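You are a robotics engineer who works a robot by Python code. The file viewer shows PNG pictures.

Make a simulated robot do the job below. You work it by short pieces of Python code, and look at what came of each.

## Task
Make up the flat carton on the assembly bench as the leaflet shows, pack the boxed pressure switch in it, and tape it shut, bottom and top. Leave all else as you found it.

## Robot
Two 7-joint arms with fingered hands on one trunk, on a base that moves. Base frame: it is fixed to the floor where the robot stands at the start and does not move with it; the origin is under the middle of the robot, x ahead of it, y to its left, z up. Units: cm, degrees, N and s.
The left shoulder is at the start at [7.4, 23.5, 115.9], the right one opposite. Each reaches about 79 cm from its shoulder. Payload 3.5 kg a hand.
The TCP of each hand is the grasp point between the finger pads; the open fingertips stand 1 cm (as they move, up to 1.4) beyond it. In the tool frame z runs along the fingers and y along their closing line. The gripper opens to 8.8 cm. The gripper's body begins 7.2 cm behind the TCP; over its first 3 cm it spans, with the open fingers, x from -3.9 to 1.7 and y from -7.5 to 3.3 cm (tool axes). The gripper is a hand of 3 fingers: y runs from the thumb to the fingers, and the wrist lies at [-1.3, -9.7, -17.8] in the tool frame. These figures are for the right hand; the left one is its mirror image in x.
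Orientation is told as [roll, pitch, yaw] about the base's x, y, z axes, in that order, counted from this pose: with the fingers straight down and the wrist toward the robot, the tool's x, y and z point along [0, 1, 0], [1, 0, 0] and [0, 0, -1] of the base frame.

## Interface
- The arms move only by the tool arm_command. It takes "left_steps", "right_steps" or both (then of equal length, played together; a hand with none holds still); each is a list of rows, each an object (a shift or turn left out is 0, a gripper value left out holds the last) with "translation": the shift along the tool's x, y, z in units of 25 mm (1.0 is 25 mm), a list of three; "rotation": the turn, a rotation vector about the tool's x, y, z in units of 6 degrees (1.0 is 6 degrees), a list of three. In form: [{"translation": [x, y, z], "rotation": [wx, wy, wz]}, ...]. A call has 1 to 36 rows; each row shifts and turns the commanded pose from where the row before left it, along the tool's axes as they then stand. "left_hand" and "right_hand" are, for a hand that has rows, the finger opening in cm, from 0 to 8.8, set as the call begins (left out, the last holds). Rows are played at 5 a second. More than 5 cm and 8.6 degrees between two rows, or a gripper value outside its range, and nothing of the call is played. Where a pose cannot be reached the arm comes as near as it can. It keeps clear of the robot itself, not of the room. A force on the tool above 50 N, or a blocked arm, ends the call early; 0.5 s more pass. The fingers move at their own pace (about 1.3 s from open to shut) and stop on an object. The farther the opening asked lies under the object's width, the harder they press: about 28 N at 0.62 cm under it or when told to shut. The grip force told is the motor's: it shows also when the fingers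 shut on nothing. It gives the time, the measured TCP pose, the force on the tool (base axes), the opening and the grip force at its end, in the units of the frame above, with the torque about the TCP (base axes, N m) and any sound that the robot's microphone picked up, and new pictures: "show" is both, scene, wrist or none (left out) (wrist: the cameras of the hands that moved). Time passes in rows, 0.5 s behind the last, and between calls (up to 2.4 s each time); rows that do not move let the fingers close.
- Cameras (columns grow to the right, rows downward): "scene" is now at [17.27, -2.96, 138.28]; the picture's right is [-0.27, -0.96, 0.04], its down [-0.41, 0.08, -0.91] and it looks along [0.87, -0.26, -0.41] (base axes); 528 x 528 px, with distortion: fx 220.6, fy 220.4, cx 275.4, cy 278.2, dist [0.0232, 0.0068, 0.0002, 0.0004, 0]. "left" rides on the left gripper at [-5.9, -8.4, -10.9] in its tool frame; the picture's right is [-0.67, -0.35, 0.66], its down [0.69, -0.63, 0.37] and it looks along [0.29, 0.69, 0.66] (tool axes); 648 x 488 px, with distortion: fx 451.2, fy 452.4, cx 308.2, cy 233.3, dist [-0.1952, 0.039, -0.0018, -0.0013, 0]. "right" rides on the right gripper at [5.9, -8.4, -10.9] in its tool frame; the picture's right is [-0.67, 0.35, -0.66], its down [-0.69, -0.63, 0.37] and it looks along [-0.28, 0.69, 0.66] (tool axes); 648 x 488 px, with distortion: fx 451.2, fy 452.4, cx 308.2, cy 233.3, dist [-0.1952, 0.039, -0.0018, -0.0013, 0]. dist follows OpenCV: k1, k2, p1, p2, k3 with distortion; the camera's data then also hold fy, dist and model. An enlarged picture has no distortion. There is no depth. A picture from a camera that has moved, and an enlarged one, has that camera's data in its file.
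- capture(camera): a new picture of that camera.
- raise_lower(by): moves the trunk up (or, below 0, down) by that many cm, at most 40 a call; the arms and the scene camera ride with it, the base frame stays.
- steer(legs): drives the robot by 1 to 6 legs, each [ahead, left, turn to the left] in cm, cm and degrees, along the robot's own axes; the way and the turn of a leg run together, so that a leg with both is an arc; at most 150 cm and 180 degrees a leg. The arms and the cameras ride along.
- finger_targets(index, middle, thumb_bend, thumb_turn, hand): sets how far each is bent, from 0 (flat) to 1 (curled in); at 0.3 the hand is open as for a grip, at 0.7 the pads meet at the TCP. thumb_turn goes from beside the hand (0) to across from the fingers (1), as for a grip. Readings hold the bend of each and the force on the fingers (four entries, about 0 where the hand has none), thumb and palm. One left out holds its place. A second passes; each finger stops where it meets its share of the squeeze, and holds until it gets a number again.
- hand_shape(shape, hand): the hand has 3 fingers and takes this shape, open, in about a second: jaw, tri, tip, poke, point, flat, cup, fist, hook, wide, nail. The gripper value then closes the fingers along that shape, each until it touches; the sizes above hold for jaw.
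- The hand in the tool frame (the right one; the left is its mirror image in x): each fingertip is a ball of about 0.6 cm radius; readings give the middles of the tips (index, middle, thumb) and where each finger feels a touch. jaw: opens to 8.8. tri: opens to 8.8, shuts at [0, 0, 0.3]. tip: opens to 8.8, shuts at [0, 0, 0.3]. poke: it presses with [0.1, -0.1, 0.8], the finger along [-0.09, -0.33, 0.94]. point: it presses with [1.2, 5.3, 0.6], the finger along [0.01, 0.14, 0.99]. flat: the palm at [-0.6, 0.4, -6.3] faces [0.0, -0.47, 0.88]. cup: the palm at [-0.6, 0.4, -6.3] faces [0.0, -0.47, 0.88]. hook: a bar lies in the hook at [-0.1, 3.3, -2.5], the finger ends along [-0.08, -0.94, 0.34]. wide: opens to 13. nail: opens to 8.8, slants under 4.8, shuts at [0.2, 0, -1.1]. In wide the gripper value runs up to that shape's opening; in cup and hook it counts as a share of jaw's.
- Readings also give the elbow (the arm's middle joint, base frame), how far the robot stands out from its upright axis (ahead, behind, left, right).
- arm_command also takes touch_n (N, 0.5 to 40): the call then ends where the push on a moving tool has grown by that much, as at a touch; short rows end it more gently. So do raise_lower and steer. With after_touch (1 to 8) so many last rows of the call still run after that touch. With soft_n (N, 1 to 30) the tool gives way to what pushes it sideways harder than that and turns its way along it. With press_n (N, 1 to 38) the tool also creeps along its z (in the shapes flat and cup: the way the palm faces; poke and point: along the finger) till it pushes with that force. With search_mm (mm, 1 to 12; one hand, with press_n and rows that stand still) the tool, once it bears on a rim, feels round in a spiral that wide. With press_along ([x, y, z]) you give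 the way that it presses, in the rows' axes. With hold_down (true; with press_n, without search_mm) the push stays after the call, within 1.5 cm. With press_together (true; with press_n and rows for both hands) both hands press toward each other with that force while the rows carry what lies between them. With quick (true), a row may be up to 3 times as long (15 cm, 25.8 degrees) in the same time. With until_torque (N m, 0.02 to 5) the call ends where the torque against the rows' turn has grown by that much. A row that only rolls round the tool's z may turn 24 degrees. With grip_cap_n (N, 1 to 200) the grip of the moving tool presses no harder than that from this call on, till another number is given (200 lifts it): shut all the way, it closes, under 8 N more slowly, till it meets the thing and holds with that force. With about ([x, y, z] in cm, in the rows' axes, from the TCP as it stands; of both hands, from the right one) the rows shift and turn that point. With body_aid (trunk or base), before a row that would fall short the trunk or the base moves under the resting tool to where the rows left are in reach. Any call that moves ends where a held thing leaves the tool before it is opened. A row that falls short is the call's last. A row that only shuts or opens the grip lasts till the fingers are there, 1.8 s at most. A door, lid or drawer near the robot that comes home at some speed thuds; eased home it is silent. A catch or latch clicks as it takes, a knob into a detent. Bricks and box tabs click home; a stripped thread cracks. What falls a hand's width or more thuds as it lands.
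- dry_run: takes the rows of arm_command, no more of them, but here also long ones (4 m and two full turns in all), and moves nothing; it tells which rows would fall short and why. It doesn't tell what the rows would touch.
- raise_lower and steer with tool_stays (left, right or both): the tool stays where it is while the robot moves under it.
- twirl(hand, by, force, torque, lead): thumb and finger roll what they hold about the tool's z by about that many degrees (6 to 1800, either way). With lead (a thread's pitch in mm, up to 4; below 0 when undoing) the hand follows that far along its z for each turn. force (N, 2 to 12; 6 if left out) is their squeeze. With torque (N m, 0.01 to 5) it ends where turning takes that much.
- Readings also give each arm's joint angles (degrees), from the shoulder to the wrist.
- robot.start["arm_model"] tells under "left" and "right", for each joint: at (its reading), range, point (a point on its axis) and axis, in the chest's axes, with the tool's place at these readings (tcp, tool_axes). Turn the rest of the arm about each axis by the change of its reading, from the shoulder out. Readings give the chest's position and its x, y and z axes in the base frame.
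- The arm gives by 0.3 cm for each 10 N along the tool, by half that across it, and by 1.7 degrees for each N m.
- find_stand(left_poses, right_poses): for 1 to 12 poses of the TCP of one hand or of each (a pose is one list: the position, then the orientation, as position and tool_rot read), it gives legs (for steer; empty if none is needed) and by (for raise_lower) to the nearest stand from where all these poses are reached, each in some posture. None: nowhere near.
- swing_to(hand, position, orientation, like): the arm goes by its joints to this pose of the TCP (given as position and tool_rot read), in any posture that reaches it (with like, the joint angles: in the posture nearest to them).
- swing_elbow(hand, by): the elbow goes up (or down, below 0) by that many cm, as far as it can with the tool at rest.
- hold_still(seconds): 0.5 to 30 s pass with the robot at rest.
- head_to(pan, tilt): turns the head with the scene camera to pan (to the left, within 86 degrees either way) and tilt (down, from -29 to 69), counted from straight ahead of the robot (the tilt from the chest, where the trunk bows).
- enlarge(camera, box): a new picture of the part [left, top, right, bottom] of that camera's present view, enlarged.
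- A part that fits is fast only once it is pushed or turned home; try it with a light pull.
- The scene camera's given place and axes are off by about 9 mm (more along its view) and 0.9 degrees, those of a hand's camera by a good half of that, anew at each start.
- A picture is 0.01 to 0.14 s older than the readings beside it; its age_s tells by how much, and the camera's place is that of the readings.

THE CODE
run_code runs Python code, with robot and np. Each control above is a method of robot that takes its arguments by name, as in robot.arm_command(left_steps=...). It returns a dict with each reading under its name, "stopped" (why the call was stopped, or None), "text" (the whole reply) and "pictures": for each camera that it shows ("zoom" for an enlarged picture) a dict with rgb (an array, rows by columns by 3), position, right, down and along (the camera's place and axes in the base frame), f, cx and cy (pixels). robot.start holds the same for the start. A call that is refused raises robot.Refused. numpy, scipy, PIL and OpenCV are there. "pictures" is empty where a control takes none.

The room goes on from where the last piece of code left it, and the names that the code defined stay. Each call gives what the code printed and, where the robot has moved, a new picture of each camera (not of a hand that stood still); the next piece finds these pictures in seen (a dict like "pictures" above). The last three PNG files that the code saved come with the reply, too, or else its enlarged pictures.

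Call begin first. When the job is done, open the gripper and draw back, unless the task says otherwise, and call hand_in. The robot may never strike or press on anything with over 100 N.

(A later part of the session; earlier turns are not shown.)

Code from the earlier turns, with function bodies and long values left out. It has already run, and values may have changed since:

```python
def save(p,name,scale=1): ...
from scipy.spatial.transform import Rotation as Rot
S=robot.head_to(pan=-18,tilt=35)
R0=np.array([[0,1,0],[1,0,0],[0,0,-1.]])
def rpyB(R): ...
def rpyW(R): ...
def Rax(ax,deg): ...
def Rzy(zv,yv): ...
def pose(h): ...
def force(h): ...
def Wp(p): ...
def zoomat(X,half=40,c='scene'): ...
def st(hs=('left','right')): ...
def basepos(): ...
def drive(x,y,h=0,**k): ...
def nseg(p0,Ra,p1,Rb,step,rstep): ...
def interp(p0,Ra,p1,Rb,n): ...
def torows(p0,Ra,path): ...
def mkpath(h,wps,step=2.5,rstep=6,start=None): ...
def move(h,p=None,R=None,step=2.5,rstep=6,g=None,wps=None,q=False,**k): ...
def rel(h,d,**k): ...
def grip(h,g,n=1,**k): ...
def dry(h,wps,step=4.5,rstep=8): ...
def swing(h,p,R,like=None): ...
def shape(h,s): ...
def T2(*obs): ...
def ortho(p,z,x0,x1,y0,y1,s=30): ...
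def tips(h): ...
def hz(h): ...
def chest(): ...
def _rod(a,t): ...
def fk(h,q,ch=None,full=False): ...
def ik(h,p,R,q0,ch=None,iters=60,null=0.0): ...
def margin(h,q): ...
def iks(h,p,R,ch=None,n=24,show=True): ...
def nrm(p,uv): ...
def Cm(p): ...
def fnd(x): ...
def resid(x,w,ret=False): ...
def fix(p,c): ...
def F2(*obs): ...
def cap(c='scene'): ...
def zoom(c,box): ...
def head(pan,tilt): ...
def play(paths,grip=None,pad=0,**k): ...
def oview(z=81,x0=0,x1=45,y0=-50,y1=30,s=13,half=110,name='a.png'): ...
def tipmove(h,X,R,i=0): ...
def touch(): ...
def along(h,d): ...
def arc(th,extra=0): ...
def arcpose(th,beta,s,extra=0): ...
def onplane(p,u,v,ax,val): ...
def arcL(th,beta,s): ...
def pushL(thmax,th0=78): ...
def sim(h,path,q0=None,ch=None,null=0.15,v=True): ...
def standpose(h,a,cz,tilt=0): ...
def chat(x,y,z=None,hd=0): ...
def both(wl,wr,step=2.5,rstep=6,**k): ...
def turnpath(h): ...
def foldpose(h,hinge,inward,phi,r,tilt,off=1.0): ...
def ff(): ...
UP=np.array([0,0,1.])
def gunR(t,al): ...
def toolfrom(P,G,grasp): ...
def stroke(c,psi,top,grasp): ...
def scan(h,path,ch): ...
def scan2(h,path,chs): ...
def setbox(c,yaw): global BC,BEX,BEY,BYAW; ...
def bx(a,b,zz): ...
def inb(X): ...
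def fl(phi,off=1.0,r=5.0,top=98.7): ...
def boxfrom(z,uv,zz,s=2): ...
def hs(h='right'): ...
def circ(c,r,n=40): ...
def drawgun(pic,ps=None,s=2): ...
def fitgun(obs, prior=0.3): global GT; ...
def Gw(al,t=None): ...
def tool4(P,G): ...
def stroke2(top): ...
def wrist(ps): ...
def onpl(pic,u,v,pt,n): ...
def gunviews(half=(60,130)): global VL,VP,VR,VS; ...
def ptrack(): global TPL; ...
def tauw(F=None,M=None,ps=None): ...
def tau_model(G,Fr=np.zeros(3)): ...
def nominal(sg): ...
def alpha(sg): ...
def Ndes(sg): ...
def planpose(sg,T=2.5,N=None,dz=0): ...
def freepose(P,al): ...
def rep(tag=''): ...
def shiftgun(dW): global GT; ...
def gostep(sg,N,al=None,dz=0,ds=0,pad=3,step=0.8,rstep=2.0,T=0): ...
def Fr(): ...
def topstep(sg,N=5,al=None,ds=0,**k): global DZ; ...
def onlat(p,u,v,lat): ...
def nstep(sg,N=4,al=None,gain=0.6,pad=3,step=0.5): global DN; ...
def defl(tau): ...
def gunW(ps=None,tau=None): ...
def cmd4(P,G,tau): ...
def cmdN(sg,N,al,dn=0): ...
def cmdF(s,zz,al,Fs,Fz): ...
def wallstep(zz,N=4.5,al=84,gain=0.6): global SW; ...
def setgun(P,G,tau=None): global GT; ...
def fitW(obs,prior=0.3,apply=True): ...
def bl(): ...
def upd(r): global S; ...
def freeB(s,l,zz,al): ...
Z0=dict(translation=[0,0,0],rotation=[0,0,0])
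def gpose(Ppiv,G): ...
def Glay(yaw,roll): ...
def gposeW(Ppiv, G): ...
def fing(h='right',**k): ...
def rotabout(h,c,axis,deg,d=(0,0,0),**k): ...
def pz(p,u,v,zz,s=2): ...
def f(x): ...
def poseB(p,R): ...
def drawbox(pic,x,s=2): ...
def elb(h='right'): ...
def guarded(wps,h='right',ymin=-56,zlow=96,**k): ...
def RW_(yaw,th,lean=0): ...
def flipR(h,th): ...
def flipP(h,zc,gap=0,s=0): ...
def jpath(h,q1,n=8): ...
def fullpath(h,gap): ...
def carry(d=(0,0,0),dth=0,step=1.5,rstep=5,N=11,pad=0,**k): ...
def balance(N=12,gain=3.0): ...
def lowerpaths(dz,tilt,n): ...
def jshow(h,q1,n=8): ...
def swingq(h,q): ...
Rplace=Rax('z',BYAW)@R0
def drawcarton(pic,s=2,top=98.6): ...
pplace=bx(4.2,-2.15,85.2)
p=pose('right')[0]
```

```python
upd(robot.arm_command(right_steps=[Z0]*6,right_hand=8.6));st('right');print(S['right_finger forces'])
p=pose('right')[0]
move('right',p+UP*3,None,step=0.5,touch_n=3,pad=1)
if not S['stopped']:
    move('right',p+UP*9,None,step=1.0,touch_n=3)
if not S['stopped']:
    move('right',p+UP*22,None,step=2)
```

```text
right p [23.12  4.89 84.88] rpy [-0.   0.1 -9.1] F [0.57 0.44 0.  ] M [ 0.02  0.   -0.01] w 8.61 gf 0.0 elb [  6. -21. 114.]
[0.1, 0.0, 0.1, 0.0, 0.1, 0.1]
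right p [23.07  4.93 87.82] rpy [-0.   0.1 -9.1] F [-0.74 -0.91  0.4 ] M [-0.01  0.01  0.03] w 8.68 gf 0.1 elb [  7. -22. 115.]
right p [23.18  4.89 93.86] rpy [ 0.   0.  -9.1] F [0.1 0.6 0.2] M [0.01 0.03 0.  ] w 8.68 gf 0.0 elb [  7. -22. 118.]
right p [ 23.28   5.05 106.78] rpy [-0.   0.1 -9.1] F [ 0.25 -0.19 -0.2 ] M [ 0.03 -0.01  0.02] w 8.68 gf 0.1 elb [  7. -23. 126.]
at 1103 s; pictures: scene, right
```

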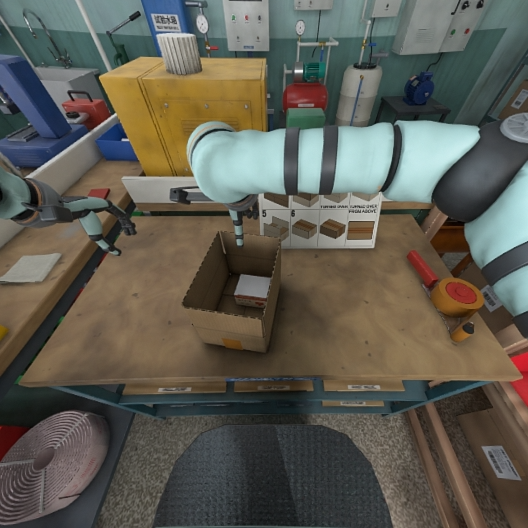

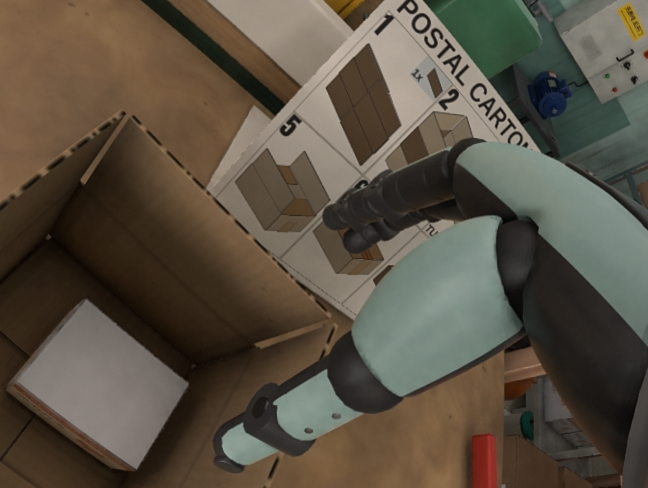

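```python
import linecache
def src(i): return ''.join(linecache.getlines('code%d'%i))
hits=[i for i in range(1,200) if 'foldpose' in src(i) or 'fl(' in src(i)];print(hits)
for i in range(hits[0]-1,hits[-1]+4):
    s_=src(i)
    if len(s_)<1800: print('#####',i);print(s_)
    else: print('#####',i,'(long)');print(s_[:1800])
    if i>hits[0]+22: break
```

```text
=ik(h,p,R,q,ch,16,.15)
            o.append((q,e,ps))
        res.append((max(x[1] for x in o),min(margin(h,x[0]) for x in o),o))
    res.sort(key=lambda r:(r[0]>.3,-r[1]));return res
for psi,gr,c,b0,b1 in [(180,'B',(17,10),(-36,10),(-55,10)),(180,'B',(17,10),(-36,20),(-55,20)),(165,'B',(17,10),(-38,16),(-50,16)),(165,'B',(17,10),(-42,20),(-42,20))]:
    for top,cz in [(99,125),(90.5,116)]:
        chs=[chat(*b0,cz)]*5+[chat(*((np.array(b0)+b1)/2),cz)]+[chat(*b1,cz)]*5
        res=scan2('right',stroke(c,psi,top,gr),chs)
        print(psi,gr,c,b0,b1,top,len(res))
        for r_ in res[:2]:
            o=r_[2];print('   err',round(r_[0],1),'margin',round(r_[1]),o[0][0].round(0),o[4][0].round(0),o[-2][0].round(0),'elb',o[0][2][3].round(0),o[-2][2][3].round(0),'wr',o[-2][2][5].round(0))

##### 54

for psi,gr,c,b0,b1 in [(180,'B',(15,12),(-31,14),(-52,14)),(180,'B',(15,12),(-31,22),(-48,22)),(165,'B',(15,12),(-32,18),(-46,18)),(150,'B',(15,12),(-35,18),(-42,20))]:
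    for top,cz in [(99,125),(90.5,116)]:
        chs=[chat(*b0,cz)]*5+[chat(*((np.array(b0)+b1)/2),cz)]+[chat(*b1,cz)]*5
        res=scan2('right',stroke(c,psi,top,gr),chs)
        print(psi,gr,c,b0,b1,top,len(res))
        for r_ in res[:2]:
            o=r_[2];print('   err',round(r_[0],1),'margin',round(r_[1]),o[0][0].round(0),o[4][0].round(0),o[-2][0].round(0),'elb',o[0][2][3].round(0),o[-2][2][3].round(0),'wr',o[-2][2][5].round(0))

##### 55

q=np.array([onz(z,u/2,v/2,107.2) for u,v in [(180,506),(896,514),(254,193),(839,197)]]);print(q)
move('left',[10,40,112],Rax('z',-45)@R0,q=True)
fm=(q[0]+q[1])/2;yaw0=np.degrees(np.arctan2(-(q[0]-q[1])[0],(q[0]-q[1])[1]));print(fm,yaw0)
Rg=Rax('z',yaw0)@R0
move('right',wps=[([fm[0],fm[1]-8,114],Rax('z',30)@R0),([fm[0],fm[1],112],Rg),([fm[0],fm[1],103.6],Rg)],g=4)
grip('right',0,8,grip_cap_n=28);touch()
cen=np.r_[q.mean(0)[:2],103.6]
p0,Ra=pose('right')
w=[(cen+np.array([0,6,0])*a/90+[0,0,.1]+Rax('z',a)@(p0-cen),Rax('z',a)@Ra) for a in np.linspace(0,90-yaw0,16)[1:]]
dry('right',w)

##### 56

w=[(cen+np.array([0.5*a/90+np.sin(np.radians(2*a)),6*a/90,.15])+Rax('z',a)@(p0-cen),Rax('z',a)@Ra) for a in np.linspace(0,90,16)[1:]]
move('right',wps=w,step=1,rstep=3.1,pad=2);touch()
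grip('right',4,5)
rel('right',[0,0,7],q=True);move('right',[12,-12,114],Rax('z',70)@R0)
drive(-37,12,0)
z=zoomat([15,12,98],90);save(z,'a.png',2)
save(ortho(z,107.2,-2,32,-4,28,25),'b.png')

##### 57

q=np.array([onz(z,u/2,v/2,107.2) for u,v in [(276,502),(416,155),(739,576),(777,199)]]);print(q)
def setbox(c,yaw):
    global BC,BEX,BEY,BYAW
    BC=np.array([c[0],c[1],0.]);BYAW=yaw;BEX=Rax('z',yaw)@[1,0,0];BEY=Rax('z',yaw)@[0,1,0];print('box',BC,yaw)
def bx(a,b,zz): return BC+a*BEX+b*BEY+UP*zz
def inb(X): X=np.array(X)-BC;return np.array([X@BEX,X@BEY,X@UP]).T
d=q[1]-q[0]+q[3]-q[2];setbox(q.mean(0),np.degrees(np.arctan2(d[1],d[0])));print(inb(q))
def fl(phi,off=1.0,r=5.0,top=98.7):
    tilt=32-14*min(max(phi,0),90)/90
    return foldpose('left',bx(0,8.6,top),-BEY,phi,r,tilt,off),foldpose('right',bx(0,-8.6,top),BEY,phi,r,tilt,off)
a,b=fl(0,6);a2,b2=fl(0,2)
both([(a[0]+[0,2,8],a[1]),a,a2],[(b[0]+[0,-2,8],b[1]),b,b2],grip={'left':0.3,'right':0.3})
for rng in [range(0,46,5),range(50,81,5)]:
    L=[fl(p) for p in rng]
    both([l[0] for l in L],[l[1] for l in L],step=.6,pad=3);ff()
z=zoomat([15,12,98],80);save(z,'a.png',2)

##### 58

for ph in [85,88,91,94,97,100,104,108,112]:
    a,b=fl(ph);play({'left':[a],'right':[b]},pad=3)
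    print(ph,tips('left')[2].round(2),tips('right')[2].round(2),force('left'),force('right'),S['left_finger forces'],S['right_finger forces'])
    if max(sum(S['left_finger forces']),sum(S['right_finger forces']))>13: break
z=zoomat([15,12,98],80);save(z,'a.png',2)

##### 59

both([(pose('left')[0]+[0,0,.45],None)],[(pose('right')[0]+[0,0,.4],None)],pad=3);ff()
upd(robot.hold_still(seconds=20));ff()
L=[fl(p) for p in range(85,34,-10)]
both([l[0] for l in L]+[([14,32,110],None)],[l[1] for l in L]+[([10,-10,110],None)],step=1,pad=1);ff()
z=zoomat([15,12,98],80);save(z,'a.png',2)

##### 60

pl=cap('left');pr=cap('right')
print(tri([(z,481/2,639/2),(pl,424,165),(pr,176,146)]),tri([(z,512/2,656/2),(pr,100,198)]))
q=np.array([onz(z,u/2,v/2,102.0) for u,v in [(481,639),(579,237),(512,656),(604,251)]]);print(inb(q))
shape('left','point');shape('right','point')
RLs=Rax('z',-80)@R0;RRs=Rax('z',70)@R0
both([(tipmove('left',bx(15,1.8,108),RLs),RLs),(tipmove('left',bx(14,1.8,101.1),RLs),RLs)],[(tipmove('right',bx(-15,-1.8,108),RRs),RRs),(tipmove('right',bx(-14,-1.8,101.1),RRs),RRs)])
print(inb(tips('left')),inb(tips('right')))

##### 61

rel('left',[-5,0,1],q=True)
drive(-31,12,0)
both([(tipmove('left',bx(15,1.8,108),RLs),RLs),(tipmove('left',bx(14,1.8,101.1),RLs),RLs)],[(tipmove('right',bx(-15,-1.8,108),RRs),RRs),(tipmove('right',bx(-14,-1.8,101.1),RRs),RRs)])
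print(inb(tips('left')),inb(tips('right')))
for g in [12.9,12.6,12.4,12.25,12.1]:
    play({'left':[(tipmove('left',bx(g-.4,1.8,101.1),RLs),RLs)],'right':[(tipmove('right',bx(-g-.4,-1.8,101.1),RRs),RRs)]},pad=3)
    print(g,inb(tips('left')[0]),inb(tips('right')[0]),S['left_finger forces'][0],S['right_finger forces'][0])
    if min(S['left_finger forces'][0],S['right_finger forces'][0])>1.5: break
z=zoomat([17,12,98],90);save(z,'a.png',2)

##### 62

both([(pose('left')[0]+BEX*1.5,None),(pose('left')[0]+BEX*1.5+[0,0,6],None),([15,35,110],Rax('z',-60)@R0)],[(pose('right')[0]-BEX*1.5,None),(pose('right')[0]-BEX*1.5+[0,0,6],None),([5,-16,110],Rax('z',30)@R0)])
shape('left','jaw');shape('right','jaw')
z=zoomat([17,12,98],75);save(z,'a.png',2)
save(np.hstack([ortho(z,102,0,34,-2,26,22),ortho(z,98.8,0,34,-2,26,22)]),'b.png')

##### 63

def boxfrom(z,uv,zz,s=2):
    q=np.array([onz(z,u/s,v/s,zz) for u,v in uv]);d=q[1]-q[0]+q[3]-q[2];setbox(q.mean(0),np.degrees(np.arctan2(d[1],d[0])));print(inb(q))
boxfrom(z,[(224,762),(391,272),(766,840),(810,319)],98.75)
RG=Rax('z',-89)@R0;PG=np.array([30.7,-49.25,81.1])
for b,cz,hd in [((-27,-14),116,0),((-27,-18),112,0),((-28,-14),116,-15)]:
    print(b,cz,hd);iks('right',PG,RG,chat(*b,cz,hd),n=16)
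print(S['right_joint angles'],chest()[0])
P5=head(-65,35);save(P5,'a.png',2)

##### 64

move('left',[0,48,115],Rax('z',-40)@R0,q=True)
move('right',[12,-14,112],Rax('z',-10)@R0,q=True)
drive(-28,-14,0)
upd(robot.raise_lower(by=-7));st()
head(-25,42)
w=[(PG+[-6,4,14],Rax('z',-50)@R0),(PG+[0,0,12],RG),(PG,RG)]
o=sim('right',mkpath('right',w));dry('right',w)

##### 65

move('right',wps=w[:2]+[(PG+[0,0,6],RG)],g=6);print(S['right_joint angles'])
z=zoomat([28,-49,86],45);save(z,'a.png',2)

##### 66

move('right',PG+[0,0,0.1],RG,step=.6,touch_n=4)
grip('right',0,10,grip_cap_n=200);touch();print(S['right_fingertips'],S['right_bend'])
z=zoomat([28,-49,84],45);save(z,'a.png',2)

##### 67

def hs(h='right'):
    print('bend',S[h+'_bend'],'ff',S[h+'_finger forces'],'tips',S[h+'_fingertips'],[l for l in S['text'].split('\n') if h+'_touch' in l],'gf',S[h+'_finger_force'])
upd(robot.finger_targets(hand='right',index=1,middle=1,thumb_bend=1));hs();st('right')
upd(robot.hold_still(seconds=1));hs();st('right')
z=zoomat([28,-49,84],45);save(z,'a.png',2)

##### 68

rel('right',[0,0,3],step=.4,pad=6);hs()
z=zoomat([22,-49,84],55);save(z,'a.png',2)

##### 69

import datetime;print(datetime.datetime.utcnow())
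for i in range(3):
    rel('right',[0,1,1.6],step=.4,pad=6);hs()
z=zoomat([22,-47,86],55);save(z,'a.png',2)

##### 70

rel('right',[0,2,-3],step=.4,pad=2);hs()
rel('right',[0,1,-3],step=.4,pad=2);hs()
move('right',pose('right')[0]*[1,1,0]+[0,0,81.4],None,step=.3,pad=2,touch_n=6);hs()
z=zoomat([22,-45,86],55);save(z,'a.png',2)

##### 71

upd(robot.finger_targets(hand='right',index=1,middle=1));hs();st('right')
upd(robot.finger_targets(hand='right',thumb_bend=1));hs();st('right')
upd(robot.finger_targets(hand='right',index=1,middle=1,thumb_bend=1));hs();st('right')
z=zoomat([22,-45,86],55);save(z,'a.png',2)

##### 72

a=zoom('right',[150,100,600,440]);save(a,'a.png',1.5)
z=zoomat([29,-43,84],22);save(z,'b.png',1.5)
at 1103 s; pictures: none, as the robot has not moved
```

```python
move('right',[16,-24,108],Rax('z',20)@R0,q=True)
upd(robot.swing_elbow(hand='left',by=-6));st()
drive(-34,16,-8.5);st()
z=zoomat(bx(0,0,92),70);save(drawcarton(z),'a.png')
def wallp(h,s,gap,zz=86.5,tilt=42):
    sg=1 if h=='left' else -1
    return foldpose(h,bx(s,sg*8.85,zz),-sg*BEY,0,0,tilt,0.62+gap)
for h in ['left','right']:
    a=wallp(h,2,5);w=[(a[0]+UP*12,a[1]),a,wallp(h,2,0)]
    sim(h,mkpath(h,w));dry(h,w)
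```

```text
left p [ 18.3   28.79 107.69] rpy [-9.7 -1.8 -3.1] F [ 0.06 -0.44  0.4 ] M [-0.05  0.02 -0.02] w 4.41 gf 0.0 elb [-13.  51. 115.]
right p [ 15.7  -23.94 107.99] rpy [-0.1 -0.2 19.6] F [-0.31  0.32  0.1 ] M [-0.03  0.    0.  ] w 8.68 gf 0.0 elb [-10. -51. 126.]
base [-34.7   15.76  -8.6 ] None
left p [ 16.5   38.77 107.6 ] rpy [ -9.8  -1.8 -11.6] F [ 1.07 -0.58 -0.3 ] M [-0.01  0.04 -0.03] w 4.41 gf 0.0 elb [-11.  65. 116.]
right p [  6.24 -12.95 108.1 ] rpy [-0.2 -0.3 11. ] F [-0.31  0.64  0.  ] M [-0.02  0.01  0.01] w 8.68 gf 0.0 elb [-24. -36. 126.]
left worst err 0.18 min margin 10 end q [  58.    9.   31.   26.  104. -118.  -65.] elbow [ -0.  36. 103.]
every row is in reach
left fingertips at the last pose, as now bent (base frame): [[212.7, -22.2, 88.2], [214.1, -22.0, 88.1], [212.4, -17.9, 84.4]]
right worst err 0.02 min margin 17 end q [  55.   10.   27.   30.  109. -118.  -63.] elbow [ -8. -14. 102.]
every row is in reach
right fingertips at the last pose, as now bent (base frame): [[215.1, -35.8, 89.5], [216.5, -35.4, 89.5], [216.8, -42.9, 83.1]]
at 1110 s; pictures: scene, right, left, a.png
```

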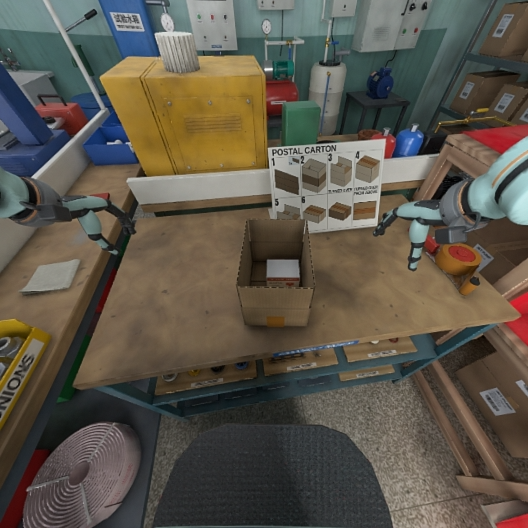

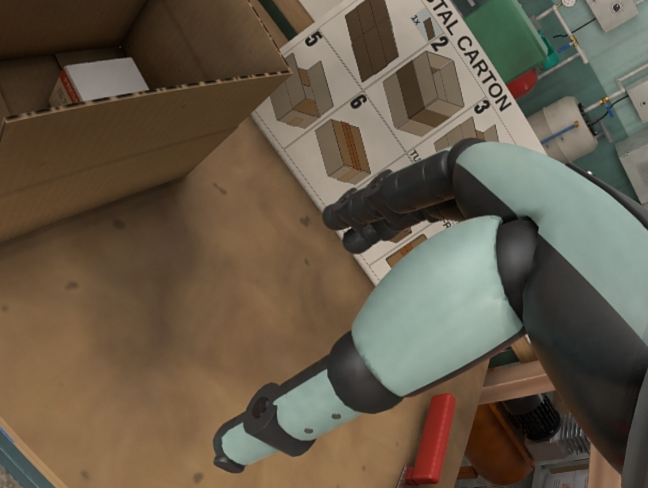

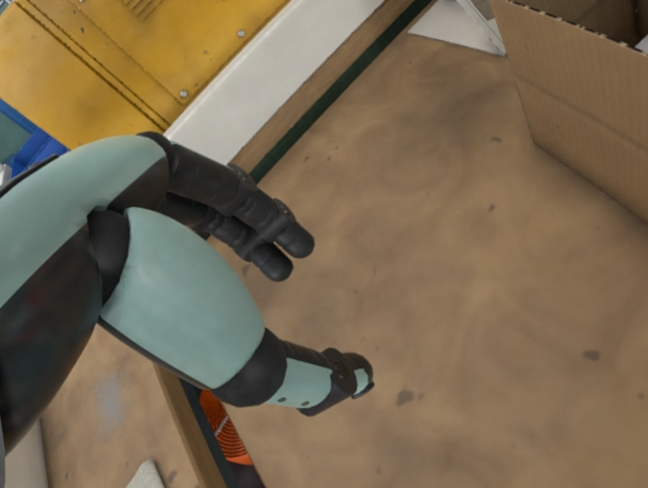

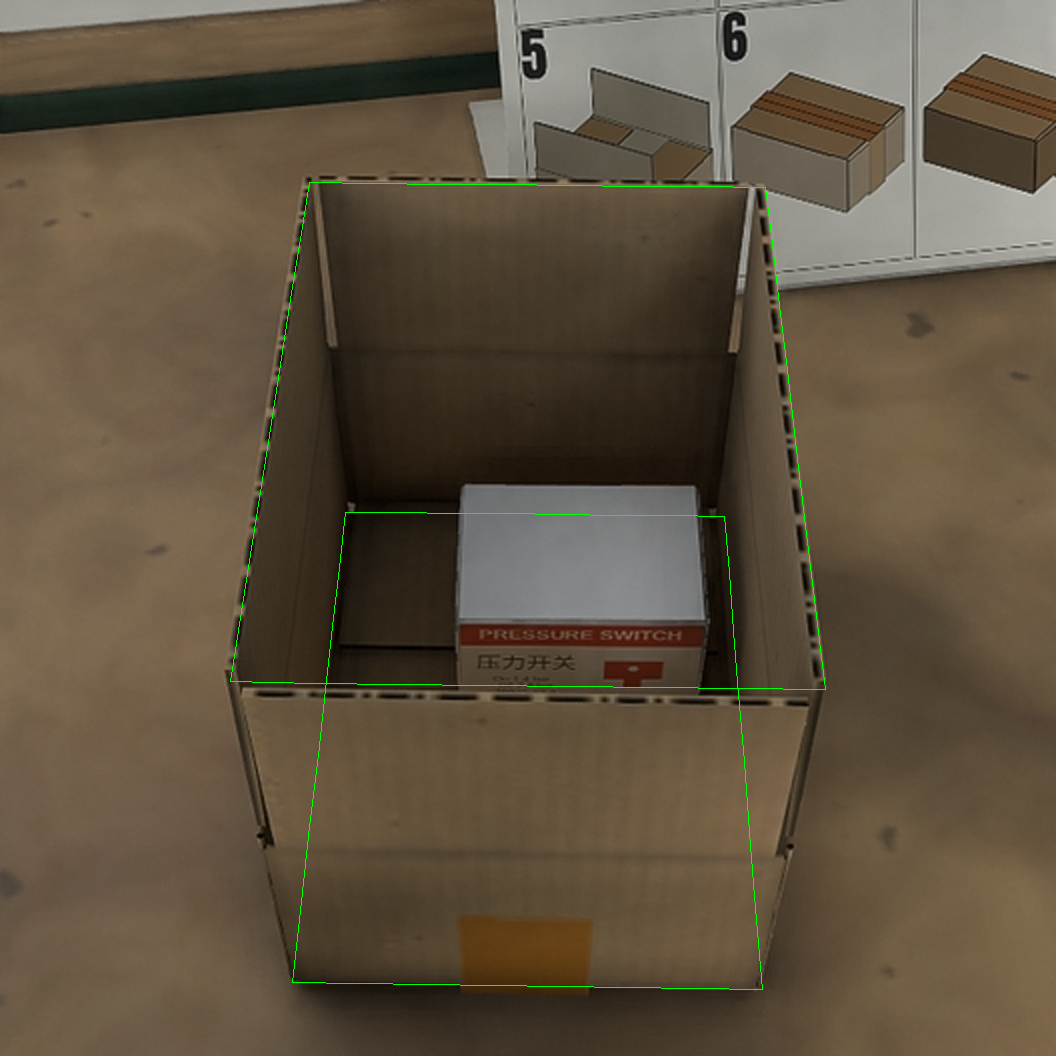

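```python
upd(robot.raise_lower(by=-3))
a=wallp('left',1,6);b=wallp('right',1,6)
both([(a[0]+UP*14+BEY*3,a[1]),a,wallp('left',1,1.5)],[(b[0]+UP*14-BEY*3,b[1]),b,wallp('right',1,1.5)],grip={'left':0.3,'right':0.3},pad=1)
print(inb(tips('left')),inb(tips('right')),S['left_joint angles'],S['right_joint angles'])
```

```text
left p [22.12 18.63 86.31] rpy [ -0.2 -42.  -98.9] F [ 0.28 -0.73 -0.4 ] M [-0.02 -0.02  0.  ] w 0.19 gf 0.0 elb [-2. 44. 96.]
right p [18.66 -3.86 86.48] rpy [ -0.3 -41.9  80.9] F [ 0.41 -0.04 -0.3 ] M [-0.02  0.04  0.02] w 0.37 gf 0.1 elb [-12. -21.  96.]
[[ 0.54 10.52 86.5 ]
 [ 1.97 10.66 86.52]
 [ 1.09 11.8  85.48]] [[  0.77 -10.66  86.79]
 [  2.21 -10.71  86.71]
 [  1.3  -11.92  85.78]] [47.1, 25.0, -12.5, 52.6, 140.6, -99.8, -59.1] [46.8, 26.0, -13.6, 53.6, 141.1, -98.0, -59.7]
at 1116 s; pictures: scene, right, left
```

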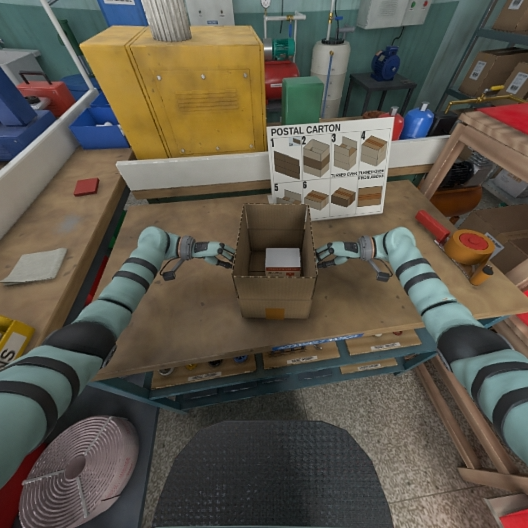

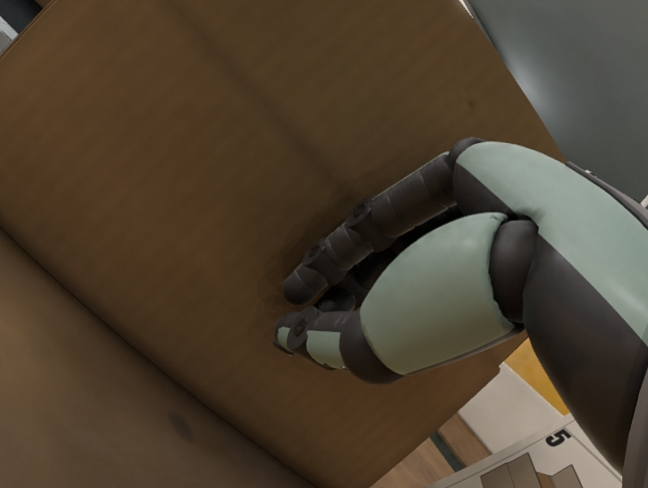

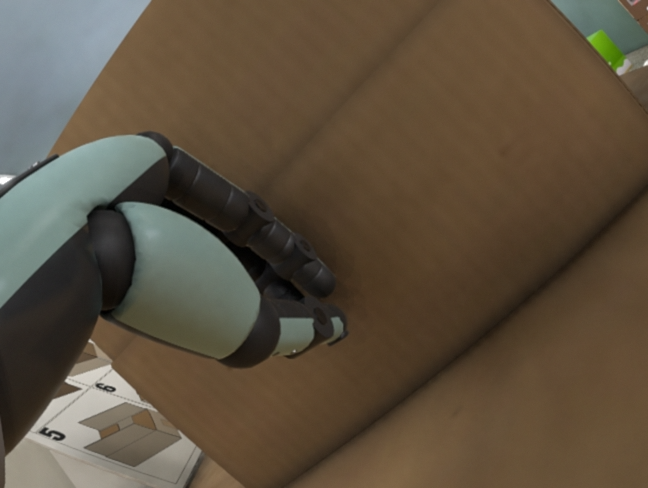

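```python
both([wallp('left',1,0.7)],[wallp('right',1,0.7)],step=0.4,pad=1)
upd(robot.arm_command(left_steps=[Z0]*6,right_steps=[Z0]*6,press_n=7,press_together=True));st();ff()
print(inb(tips('left')),inb(tips('right')))
```

```text
left p [21.86 18.07 86.57] rpy [ -0.2 -41.9 -98.9] F [-0.69  0.77  0.1 ] M [-0.04 -0.03 -0.01] w 0.19 gf 0.0 elb [-2. 44. 96.]
right p [18.67 -2.98 86.57] rpy [ -0.2 -41.9  80.9] F [ 1.38 -1.22 -0.2 ] M [ 0.05  0.02 -0.01] w 0.43 gf 0.0 elb [-12. -21.  96.]
left p [21.98 17.87 86.65] rpy [ -0.2 -42.3 -99.1] F [2.91 6.93 0.6 ] M [-0.13  0.06  0.08] w 0.2 gf 0.2 elb [-2. 44. 96.]
right p [18.66 -2.84 86.66] rpy [ -0.2 -42.3  80.8] F [-3.08 -7.4   0.9 ] M [ 0.18 -0.06 -0.05] w 0.45 gf 0.0 elb [-12. -21.  96.]
ff [0.0, 7.2, 0.0, 0.0, 0.0, 0.1] [0.1, 8.0, 0.0, 0.1, 0.1, 0.1]
[[ 0.53  9.75 86.84]
 [ 2.    9.95 86.77]
 [ 1.08 11.02 85.82]] [[  0.61  -9.65  86.98]
 [  2.04  -9.89  86.81]
 [  1.14 -10.9   85.96]]
at 1120 s; pictures: scene, right, left
```

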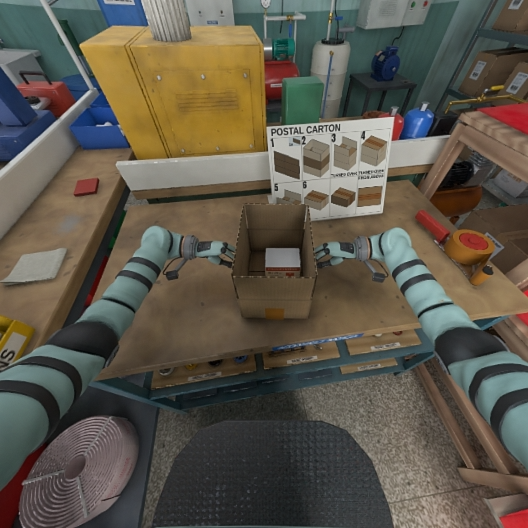

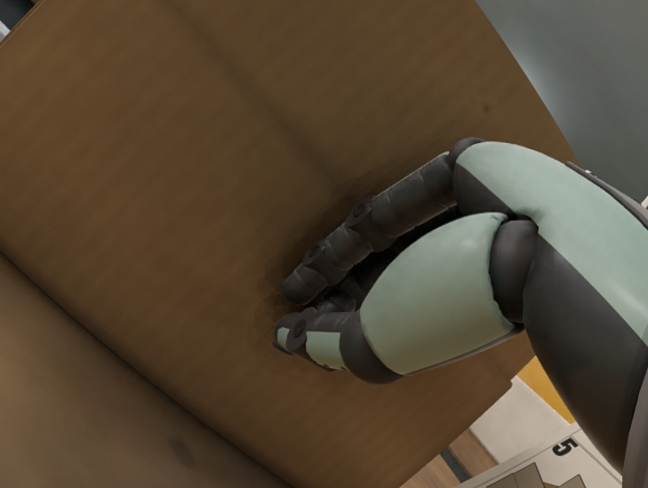

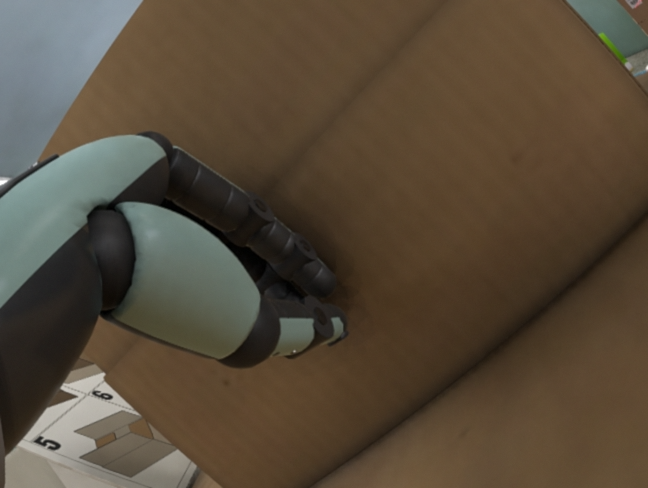

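```python
carry((-3.5,3.8,0),step=0.35,N=7,pad=2)
pl,Rl=pose('left');pr_,Rr_=pose('right')
both([(pl+BEY*1.5,Rl)],[(pr_-BEY*1.5,Rr_)],step=0.4)
both([(pl+BEY*5+UP*3,Rl),(pl+BEY*7+UP*20,Rl)],[(pr_-BEY*5+UP*3,Rr_),(pr_-BEY*7+UP*20,Rr_)])
setbox((15.75,11.42),-9.2)
z=zoomat(bx(0,0,92),75);save(drawcarton(z),'a.png')
```

```text
left p [18.53 21.82 86.32] rpy [ -0.2 -42.1 -99.1] F [ 1.96  5.99 -0.1 ] M [-0.1   0.04  0.04] w 0.2 gf 0.2 elb [-5. 48. 94.]
right p [15.25  0.85 86.68] rpy [ -0.1 -42.1  80.8] F [-1.01 -6.63 -1.7 ] M [ 0.11 -0.01 -0.05] w 0.46 gf 0.1 elb [-15. -21.  93.]
[0.1, 6.5, 0.0, 0.0, 0.1, 0.1] [0.0, 6.7, 0.0, 0.0, 0.1, 0.0] span 21.22
left p [18.83 23.18 86.33] rpy [ -0.2 -42.1 -99.3] F [-0.32 -0.31  0.2 ] M [-0.   -0.01  0.04] w 0.23 gf 0.1 elb [-5. 48. 94.]
right p [15.04 -0.4  86.59] rpy [ -0.3 -42.   80.9] F [ 0.35 -0.22  0.  ] M [-0.01 -0.03  0.01] w 0.46 gf 0.1 elb [-16. -21.  93.]
left p [ 19.39  28.82 106.38] rpy [ -0.2 -42.1 -99.4] F [ 0.    0.32 -0.1 ] M [-0.03  0.01 -0.02] w 0.23 gf 0.0 elb [ -2.  55. 103.]
right p [ 14.07  -6.06 106.62] rpy [  0.5 -42.2  80.5] F [ 0.7   0.18 -0.5 ] M [-0.02  0.01  0.  ] w 0.46 gf 0.1 elb [-14. -29. 102.]
box [15.75 11.42  0.  ] -9.2
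at 1128 s; pictures: scene, right, left, a.png
```

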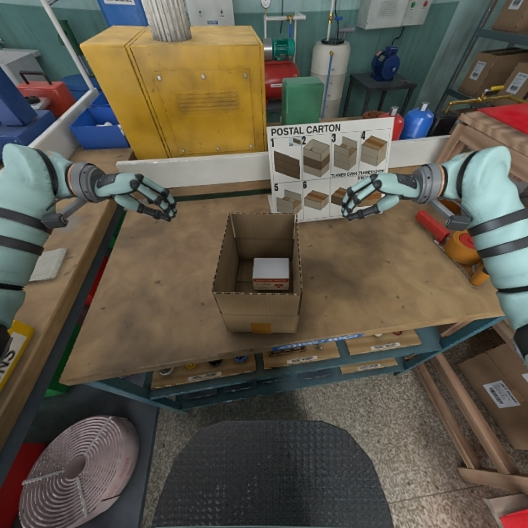

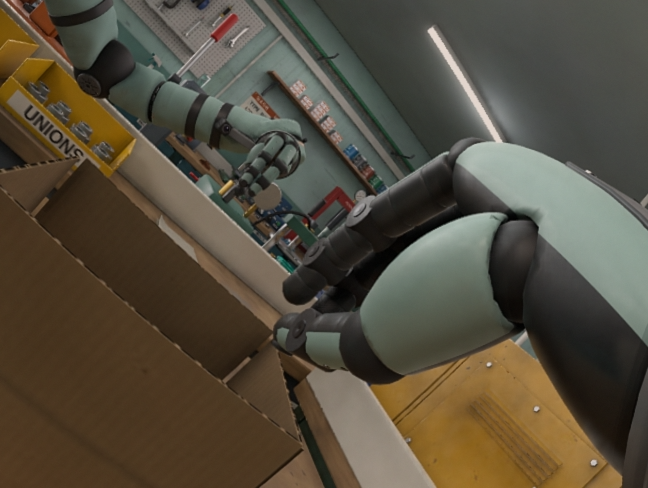

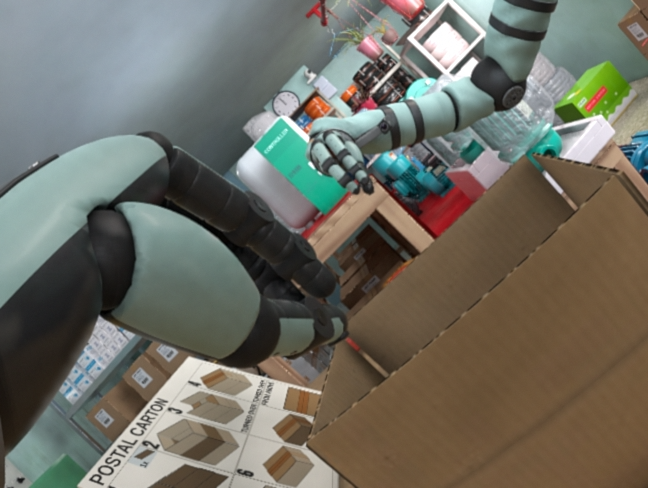

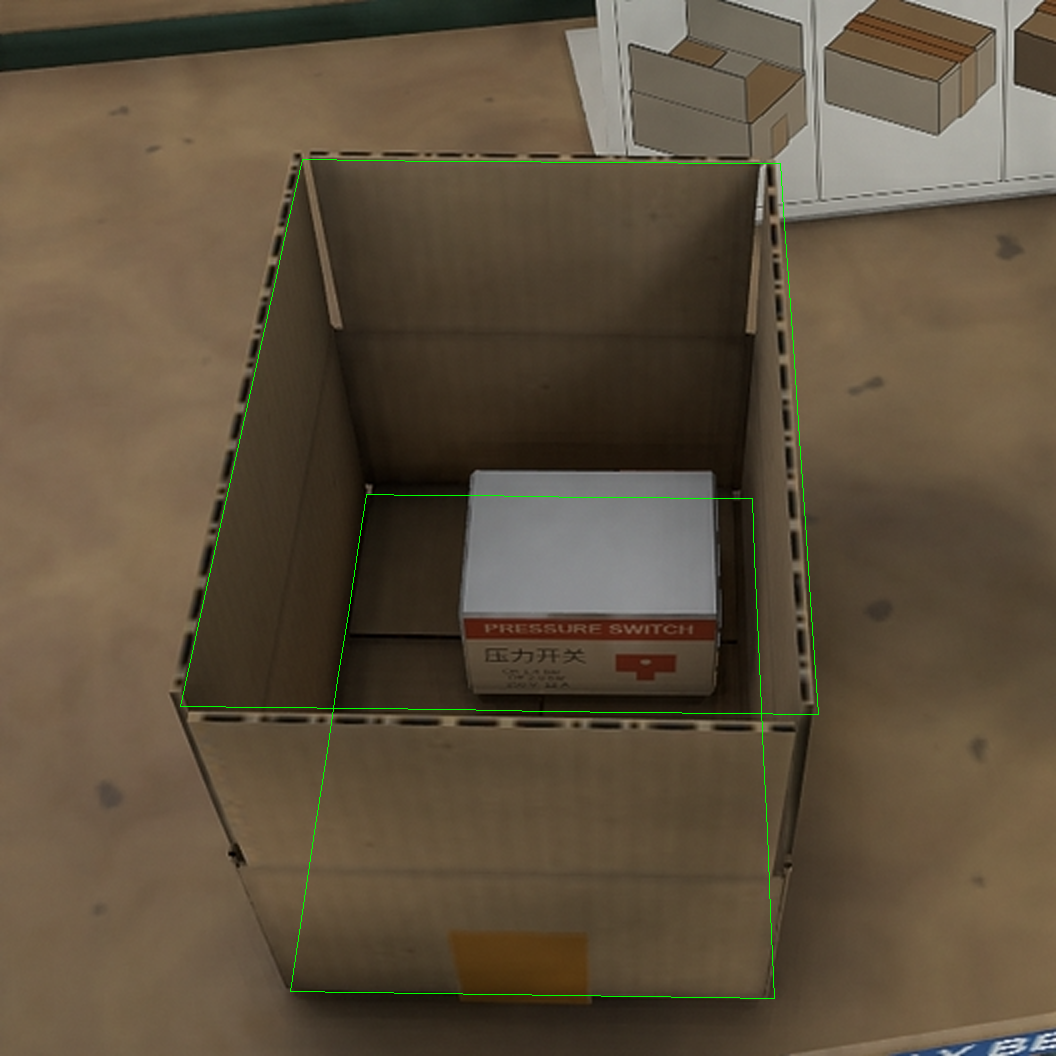

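```python
boxfrom(z,[(174,692),(297,156),(813,706),(775,162)],98.6)
def rv(axis,deg): return Rot.from_rotvec(np.radians(deg)*np.array(axis,float)).as_matrix()
def sfold(h,phi,gap=0,r=6.0,tilt=None,lean=10,lat=1.0):
    sg=1 if h=='right' else -1          # right: far flap, left: near flap
    inward=-sg*BEX;f=np.radians(phi)
    if tilt is None: tilt=np.interp(phi,[0,60,120],[4,4,6]) if h=='right' else np.interp(phi,[0,120],[15,8])
    R=rv(BEY,sg*tilt)@rv(BEX,-sg*lean)@Rax('z',BYAW+sg*90)@R0
    e=np.sin(f)*inward+np.cos(f)*UP;n=-np.cos(f)*inward+np.sin(f)*UP
    T=(R@(np.array([[0.5,0.7,0.3],[-0.9,0.7,0.3],[0,-0.8,0.3]])*[sg,1,1]).T).T
    c=T.mean(0);d=((T-c)@n).min()
    X=bx(sg*11.85,sg*lat,89.8)+r*e+n*(0.8+gap-d)
    return X-c,R
for h in ['left','right']:
    for ph in [0,60,115]:
        p,R=sfold(h,ph);m=1 if h=='right' else -1
        print(h,ph,'tcp',inb(p).round(1),'wrist',inb(p+R@[-1.3*m,-9.7,-17.8]).round(1),'cam',inb(p+R@[5.9*m,-8.4,-10.9]).round(1))
for (x,y,cz,hd) in [(-29,16,121,0),(-29,20,121,0),(-30,18,121,6)]:
    ch=chat(x,y,cz,hd);print(x,y,cz,hd)
    for h in ['left','right']:
        a=sfold(h,0,2);path=[(a[0]+UP*6,a[1]),a,sfold(h,45),sfold(h,90),sfold(h,120)]
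        for r in scan2(h,path,[ch]*5)[:2]:
            print('  ',h,'err',round(r[0],2),'m',round(r[1]),r[2][0][0].round(0),r[2][-1][0].round(0),[o[2][3].round(0).tolist() for o in r[2][::3]])
```

```text
box [16.   11.55  0.  ] -9.217324681826616
[[-11.64   8.71  98.6 ]
 [ 11.79   8.67  98.6 ]
 [-11.83  -8.71  98.6 ]
 [ 11.68  -8.67  98.6 ]]
left 0 tcp [-13.6  -0.9  96.1] wrist [-17.3   5.6 115. ] cam [-22.5   5.5 106.3]
left 60 tcp [-7.4 -0.9 94.1] wrist [-10.    5.6 113.2] cam [-15.6   5.5 104.8]
left 115 tcp [-6.1 -0.9 88.7] wrist [ -7.6   5.6 107.9] cam [-13.7   5.5  99.9]
right 0 tcp [13.2  0.9 96.1] wrist [ 15.8  -5.6 115.2] cam [  8.1  -5.5 108.7]
right 60 tcp [ 7.1  0.9 94.1] wrist [  9.8  -5.6 113.2] cam [  2.1  -5.5 106.7]
right 115 tcp [ 5.8  0.9 88.8] wrist [  9.   -5.6 107.7] cam [  1.1  -5.5 101.5]
-29 16 121 0
   left err 0.01 m 11 [ 119.   31. -112.  133. -147.   42. -140.] [ 120.   17. -131.  104. -128.    5. -138.] [[7.0, 40.0, 134.0], [7.0, 33.0, 132.0]]
   left err 0.0 m 10 [ 83.  35. -81. 134.  75. -78.  40.] [ 70.  30. -75. 105.  84. -69.   6.] [[8.0, 47.0, 117.0], [6.0, 47.0, 110.0]]
   right err 0.0 m 44 [  74.   21.  -36.   50.  106. -102.  -17.] [ 61.  30. -50.  77. 103. -88.  -7.] [[7.0, -9.0, 112.0], [3.0, -15.0, 107.0]]
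   right err 0.01 m 38 [ 91.  31. -85.  51. -80.  74. 108.] [ 83.  39. -87.  77. -87.  57. 131.] [[8.0, -11.0, 120.0], [7.0, -16.0, 117.0]]
-29 20 121 0
   left err 0.0 m 17 [ 86.  28. -82. 127.  76. -77.  42.] [ 72.  23. -75.  98.  83. -70.   8.] [[8.0, 47.0, 117.0], [6.0, 47.0, 110.0]]
   left err 0.01 m 15 [ 123.   23. -111.  127. -143.   39. -136.] [ 124.    8. -132.   98. -123.   -0. -132.] [[6.0, 39.0, 135.0], [5.0, 33.0, 132.0]]
   right err 0.0 m 50 [  72.   27.  -37.   53.  110. -103.  -18.] [ 59.  35. -48.  80. 106. -89. -10.] [[7.0, -8.0, 112.0], [2.0, -14.0, 107.0]]
   right err 0.0 m 43 [ 89.  37. -84.  54. -80.  75. 105.] [ 80.  44. -86.  80. -87.  58. 127.] [[8.0, -10.0, 121.0], [6.0, -15.0, 117.0]]
-30 18 121 6
   left err 0.0 m 20 [ 86.  26. -80. 124.  78. -75.  32.] [ 73.  19. -74.  93.  87. -70.  -1.] [[4.0, 48.0, 117.0], [2.0, 46.0, 110.0]]
   left err 0.01 m 11 [  72.   22.  -69.  124. -153.   91.  155.] [  74.   19.  -75.   93. -131.   69.  141.] [[2.0, 48.0, 110.0], [3.0, 46.0, 110.0]]
   right err 0.0 m 53 [  69.   34.  -38.   59.  111. -101.  -14.] [ 56.  40. -47.  83. 105. -86.  -7.] [[8.0, -11.0, 112.0], [4.0, -16.0, 107.0]]
   right err 0.01 m 38 [ 87.  44. -83.  60. -81.  73. 110.] [ 78.  50. -85.  84. -89.  57. 131.] [[9.0, -12.0, 121.0], [7.0, -16.0, 117.0]]
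at 1128 s; pictures: none, as the robot has not moved
```

```python
setbox((15.9,11.55),-9.25)
upd(robot.raise_lower(by=float(122-chest()[0][2])))
drive(-31,19,0);st();print(chest()[0])
a=sfold('left',0,2.5);b=sfold('right',0,2.5)
wl=[(a[0]+UP*9,a[1])];wr=[(b[0]+UP*9,b[1])]
sim('left',mkpath('left',wl+[a,sfold('left',60),sfold('left',120)]));sim('right',mkpath('right',wr+[b,sfold('right',60),sfold('right',120)]))
dry('left',wl+[a,sfold('left',60),sfold('left',120)]);dry('right',wr+[b,sfold('right',60),sfold('right',120)])
```

```text
box [15.9  11.55  0.  ] -9.25
base [-30.68  19.6   -0.1 ] None
left p [ 20.53  39.8  112.64] rpy [  0.1 -41.9 -90.6] F [-0.03  0.22 -0.2 ] M [ 0.01 -0.03  0.03] w 0.23 gf 0.1 elb [ -5.  61. 110.]
right p [ 20.65   4.69 112.8 ] rpy [  0.5 -42.2  89.5] F [ 0.73  0.28 -0.1 ] M [ 0.02 -0.02  0.03] w 0.46 gf 0.0 elb [ -4. -21. 109.]
[-31.17  19.35 121.98]
left worst err 0.01 min margin 14 end q [ 66.  21. -72.  90.  86. -70.  -3.] elbow [  2.  46. 110.]
right worst err 162.65 min margin 0 end q [  80.  -20. -112.    2. -109. -164.   49.] elbow [ -5.  14. 111.]
every row is in reach
left fingertips at the last pose, as now bent (base frame): [[201.9, -29.8, 87.5], [203.2, -29.6, 87.8], [202.1, -28.2, 88.0]]
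right hand would fall short: row 9 (row 9: the arm is stretched; short by 1.1 cm and 0.0 degrees; another posture of the arm reaches the last pose; with body_aid the robot looks for a place from which the rows are in reach)
right fingertips at the last pose, as now bent (base frame): [[213.1, -24.8, 87.9], [214.5, -24.6, 87.6], [213.9, -26.4, 88.2]]
at 1130 s; pictures: scene, right, left
```

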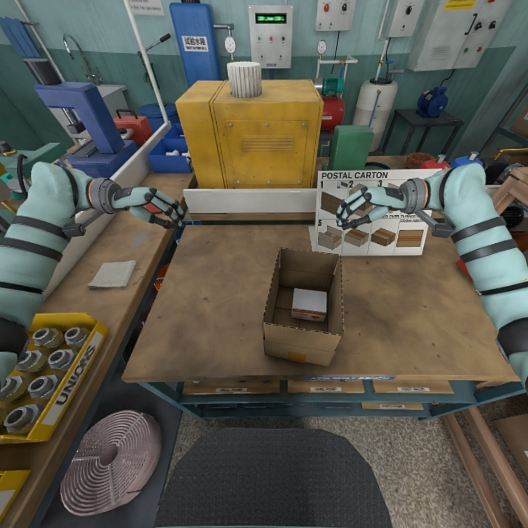

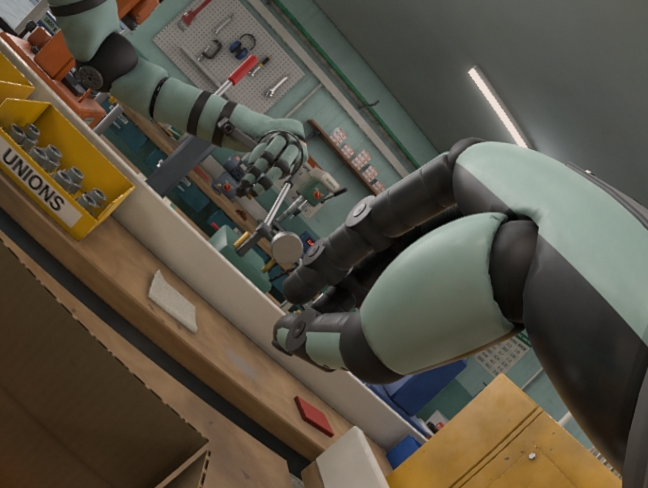

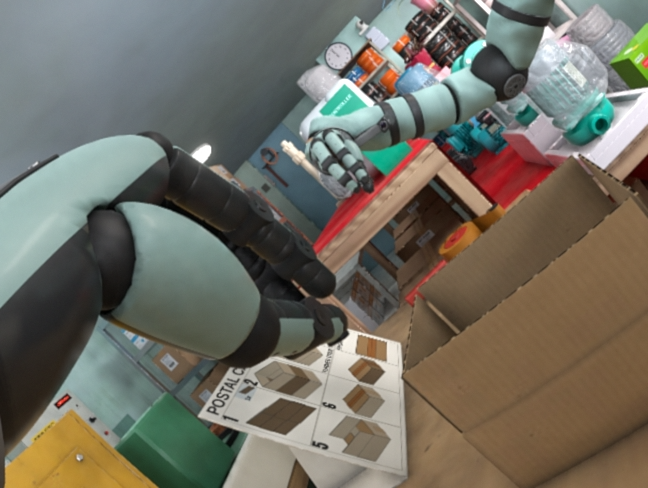

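```python
drive(-28.7,19,0)
a=sfold('left',0,2.5);b=sfold('right',0,1.6,tilt=2)
wl=[(a[0]+UP*8,a[1])];wr=[(b[0]+UP*8,b[1])]
sim('right',mkpath('right',wr+[b,sfold('right',60),sfold('right',120)]))
dry('right',wr+[b,sfold('right',60),sfold('right',120)])
```

```text
base [-28.83  18.82   0.1 ] None
right worst err 0.0 min margin 21 end q [ 56.  28. -46.  71. 103. -90. -13.] elbow [  1. -13. 107.]
every row is in reach
right fingertips at the last pose, as now bent (base frame): [[213.1, -24.6, 88.0], [214.4, -24.4, 87.7], [213.9, -26.2, 88.3]]
at 1132 s; pictures: scene, right, left
```

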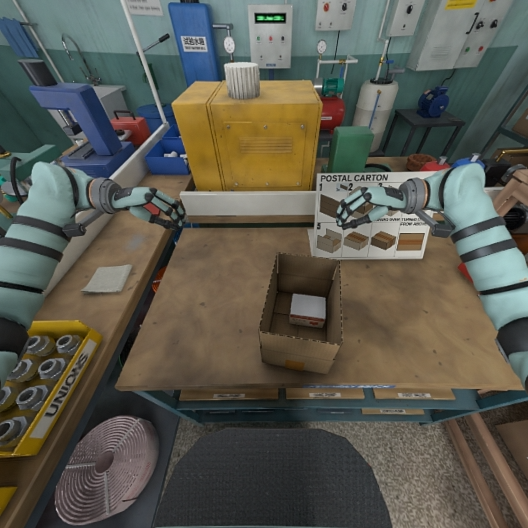

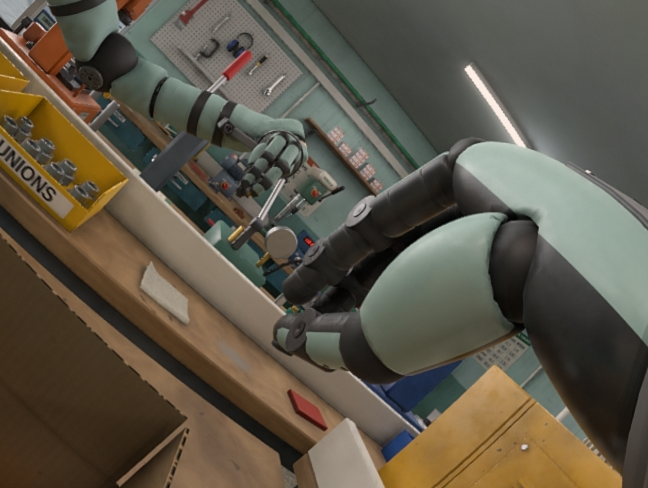

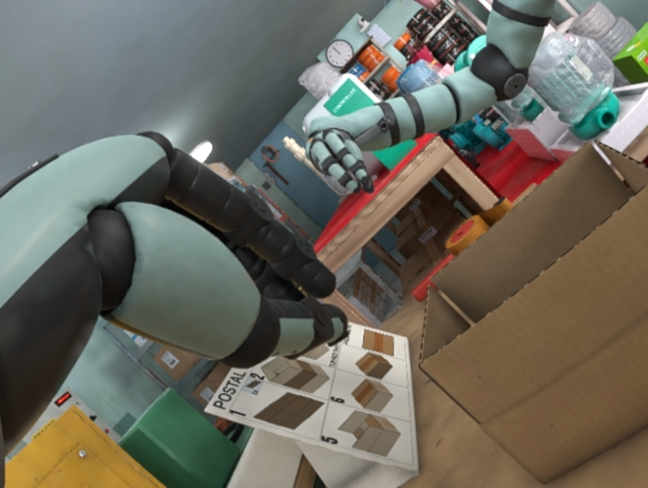

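```python
both([(a[0]+UP*5,a[1])],[(b[0]+UP*5,b[1])],step=2,rstep=4,pad=2)
print(inb(tips('left')),inb(tips('right')),S['left_joint angles'],S['right_joint angles'])
save(drawcarton(cap('right'),1),'a.png');save(drawcarton(cap('left'),1),'b.png')
```

```text
left p [ -0.49  13.48 101.14] rpy [ 15.4   9.8 -96.4] F [ 0.28 -0.1   0.6 ] M [-0.    0.02 -0.02] w 0.23 gf 0.1 elb [  3.  47. 111.]
right p [ 30.43  10.19 101.31] rpy [ 1.9  9.8 81. ] F [-0.63  0.64 -0.4 ] M [ 0.01  0.01 -0.02] w 0.46 gf 0.1 elb [  6. -10. 117.]
[[-16.86  -1.37 100.5 ]
 [-15.51  -1.29 100.96]
 [-16.44   0.22 101.02]] [[ 14.07   1.71 100.92]
 [ 15.45   1.65 100.76]
 [ 14.5    0.1  101.2 ]] [65.3, 23.6, -60.1, 130.4, 88.8, -105.3, 38.5] [75.5, 26.4, -42.9, 51.7, 114.0, -100.4, -16.6]
at 1136 s; pictures: scene, right, left, a.png, b.png
```

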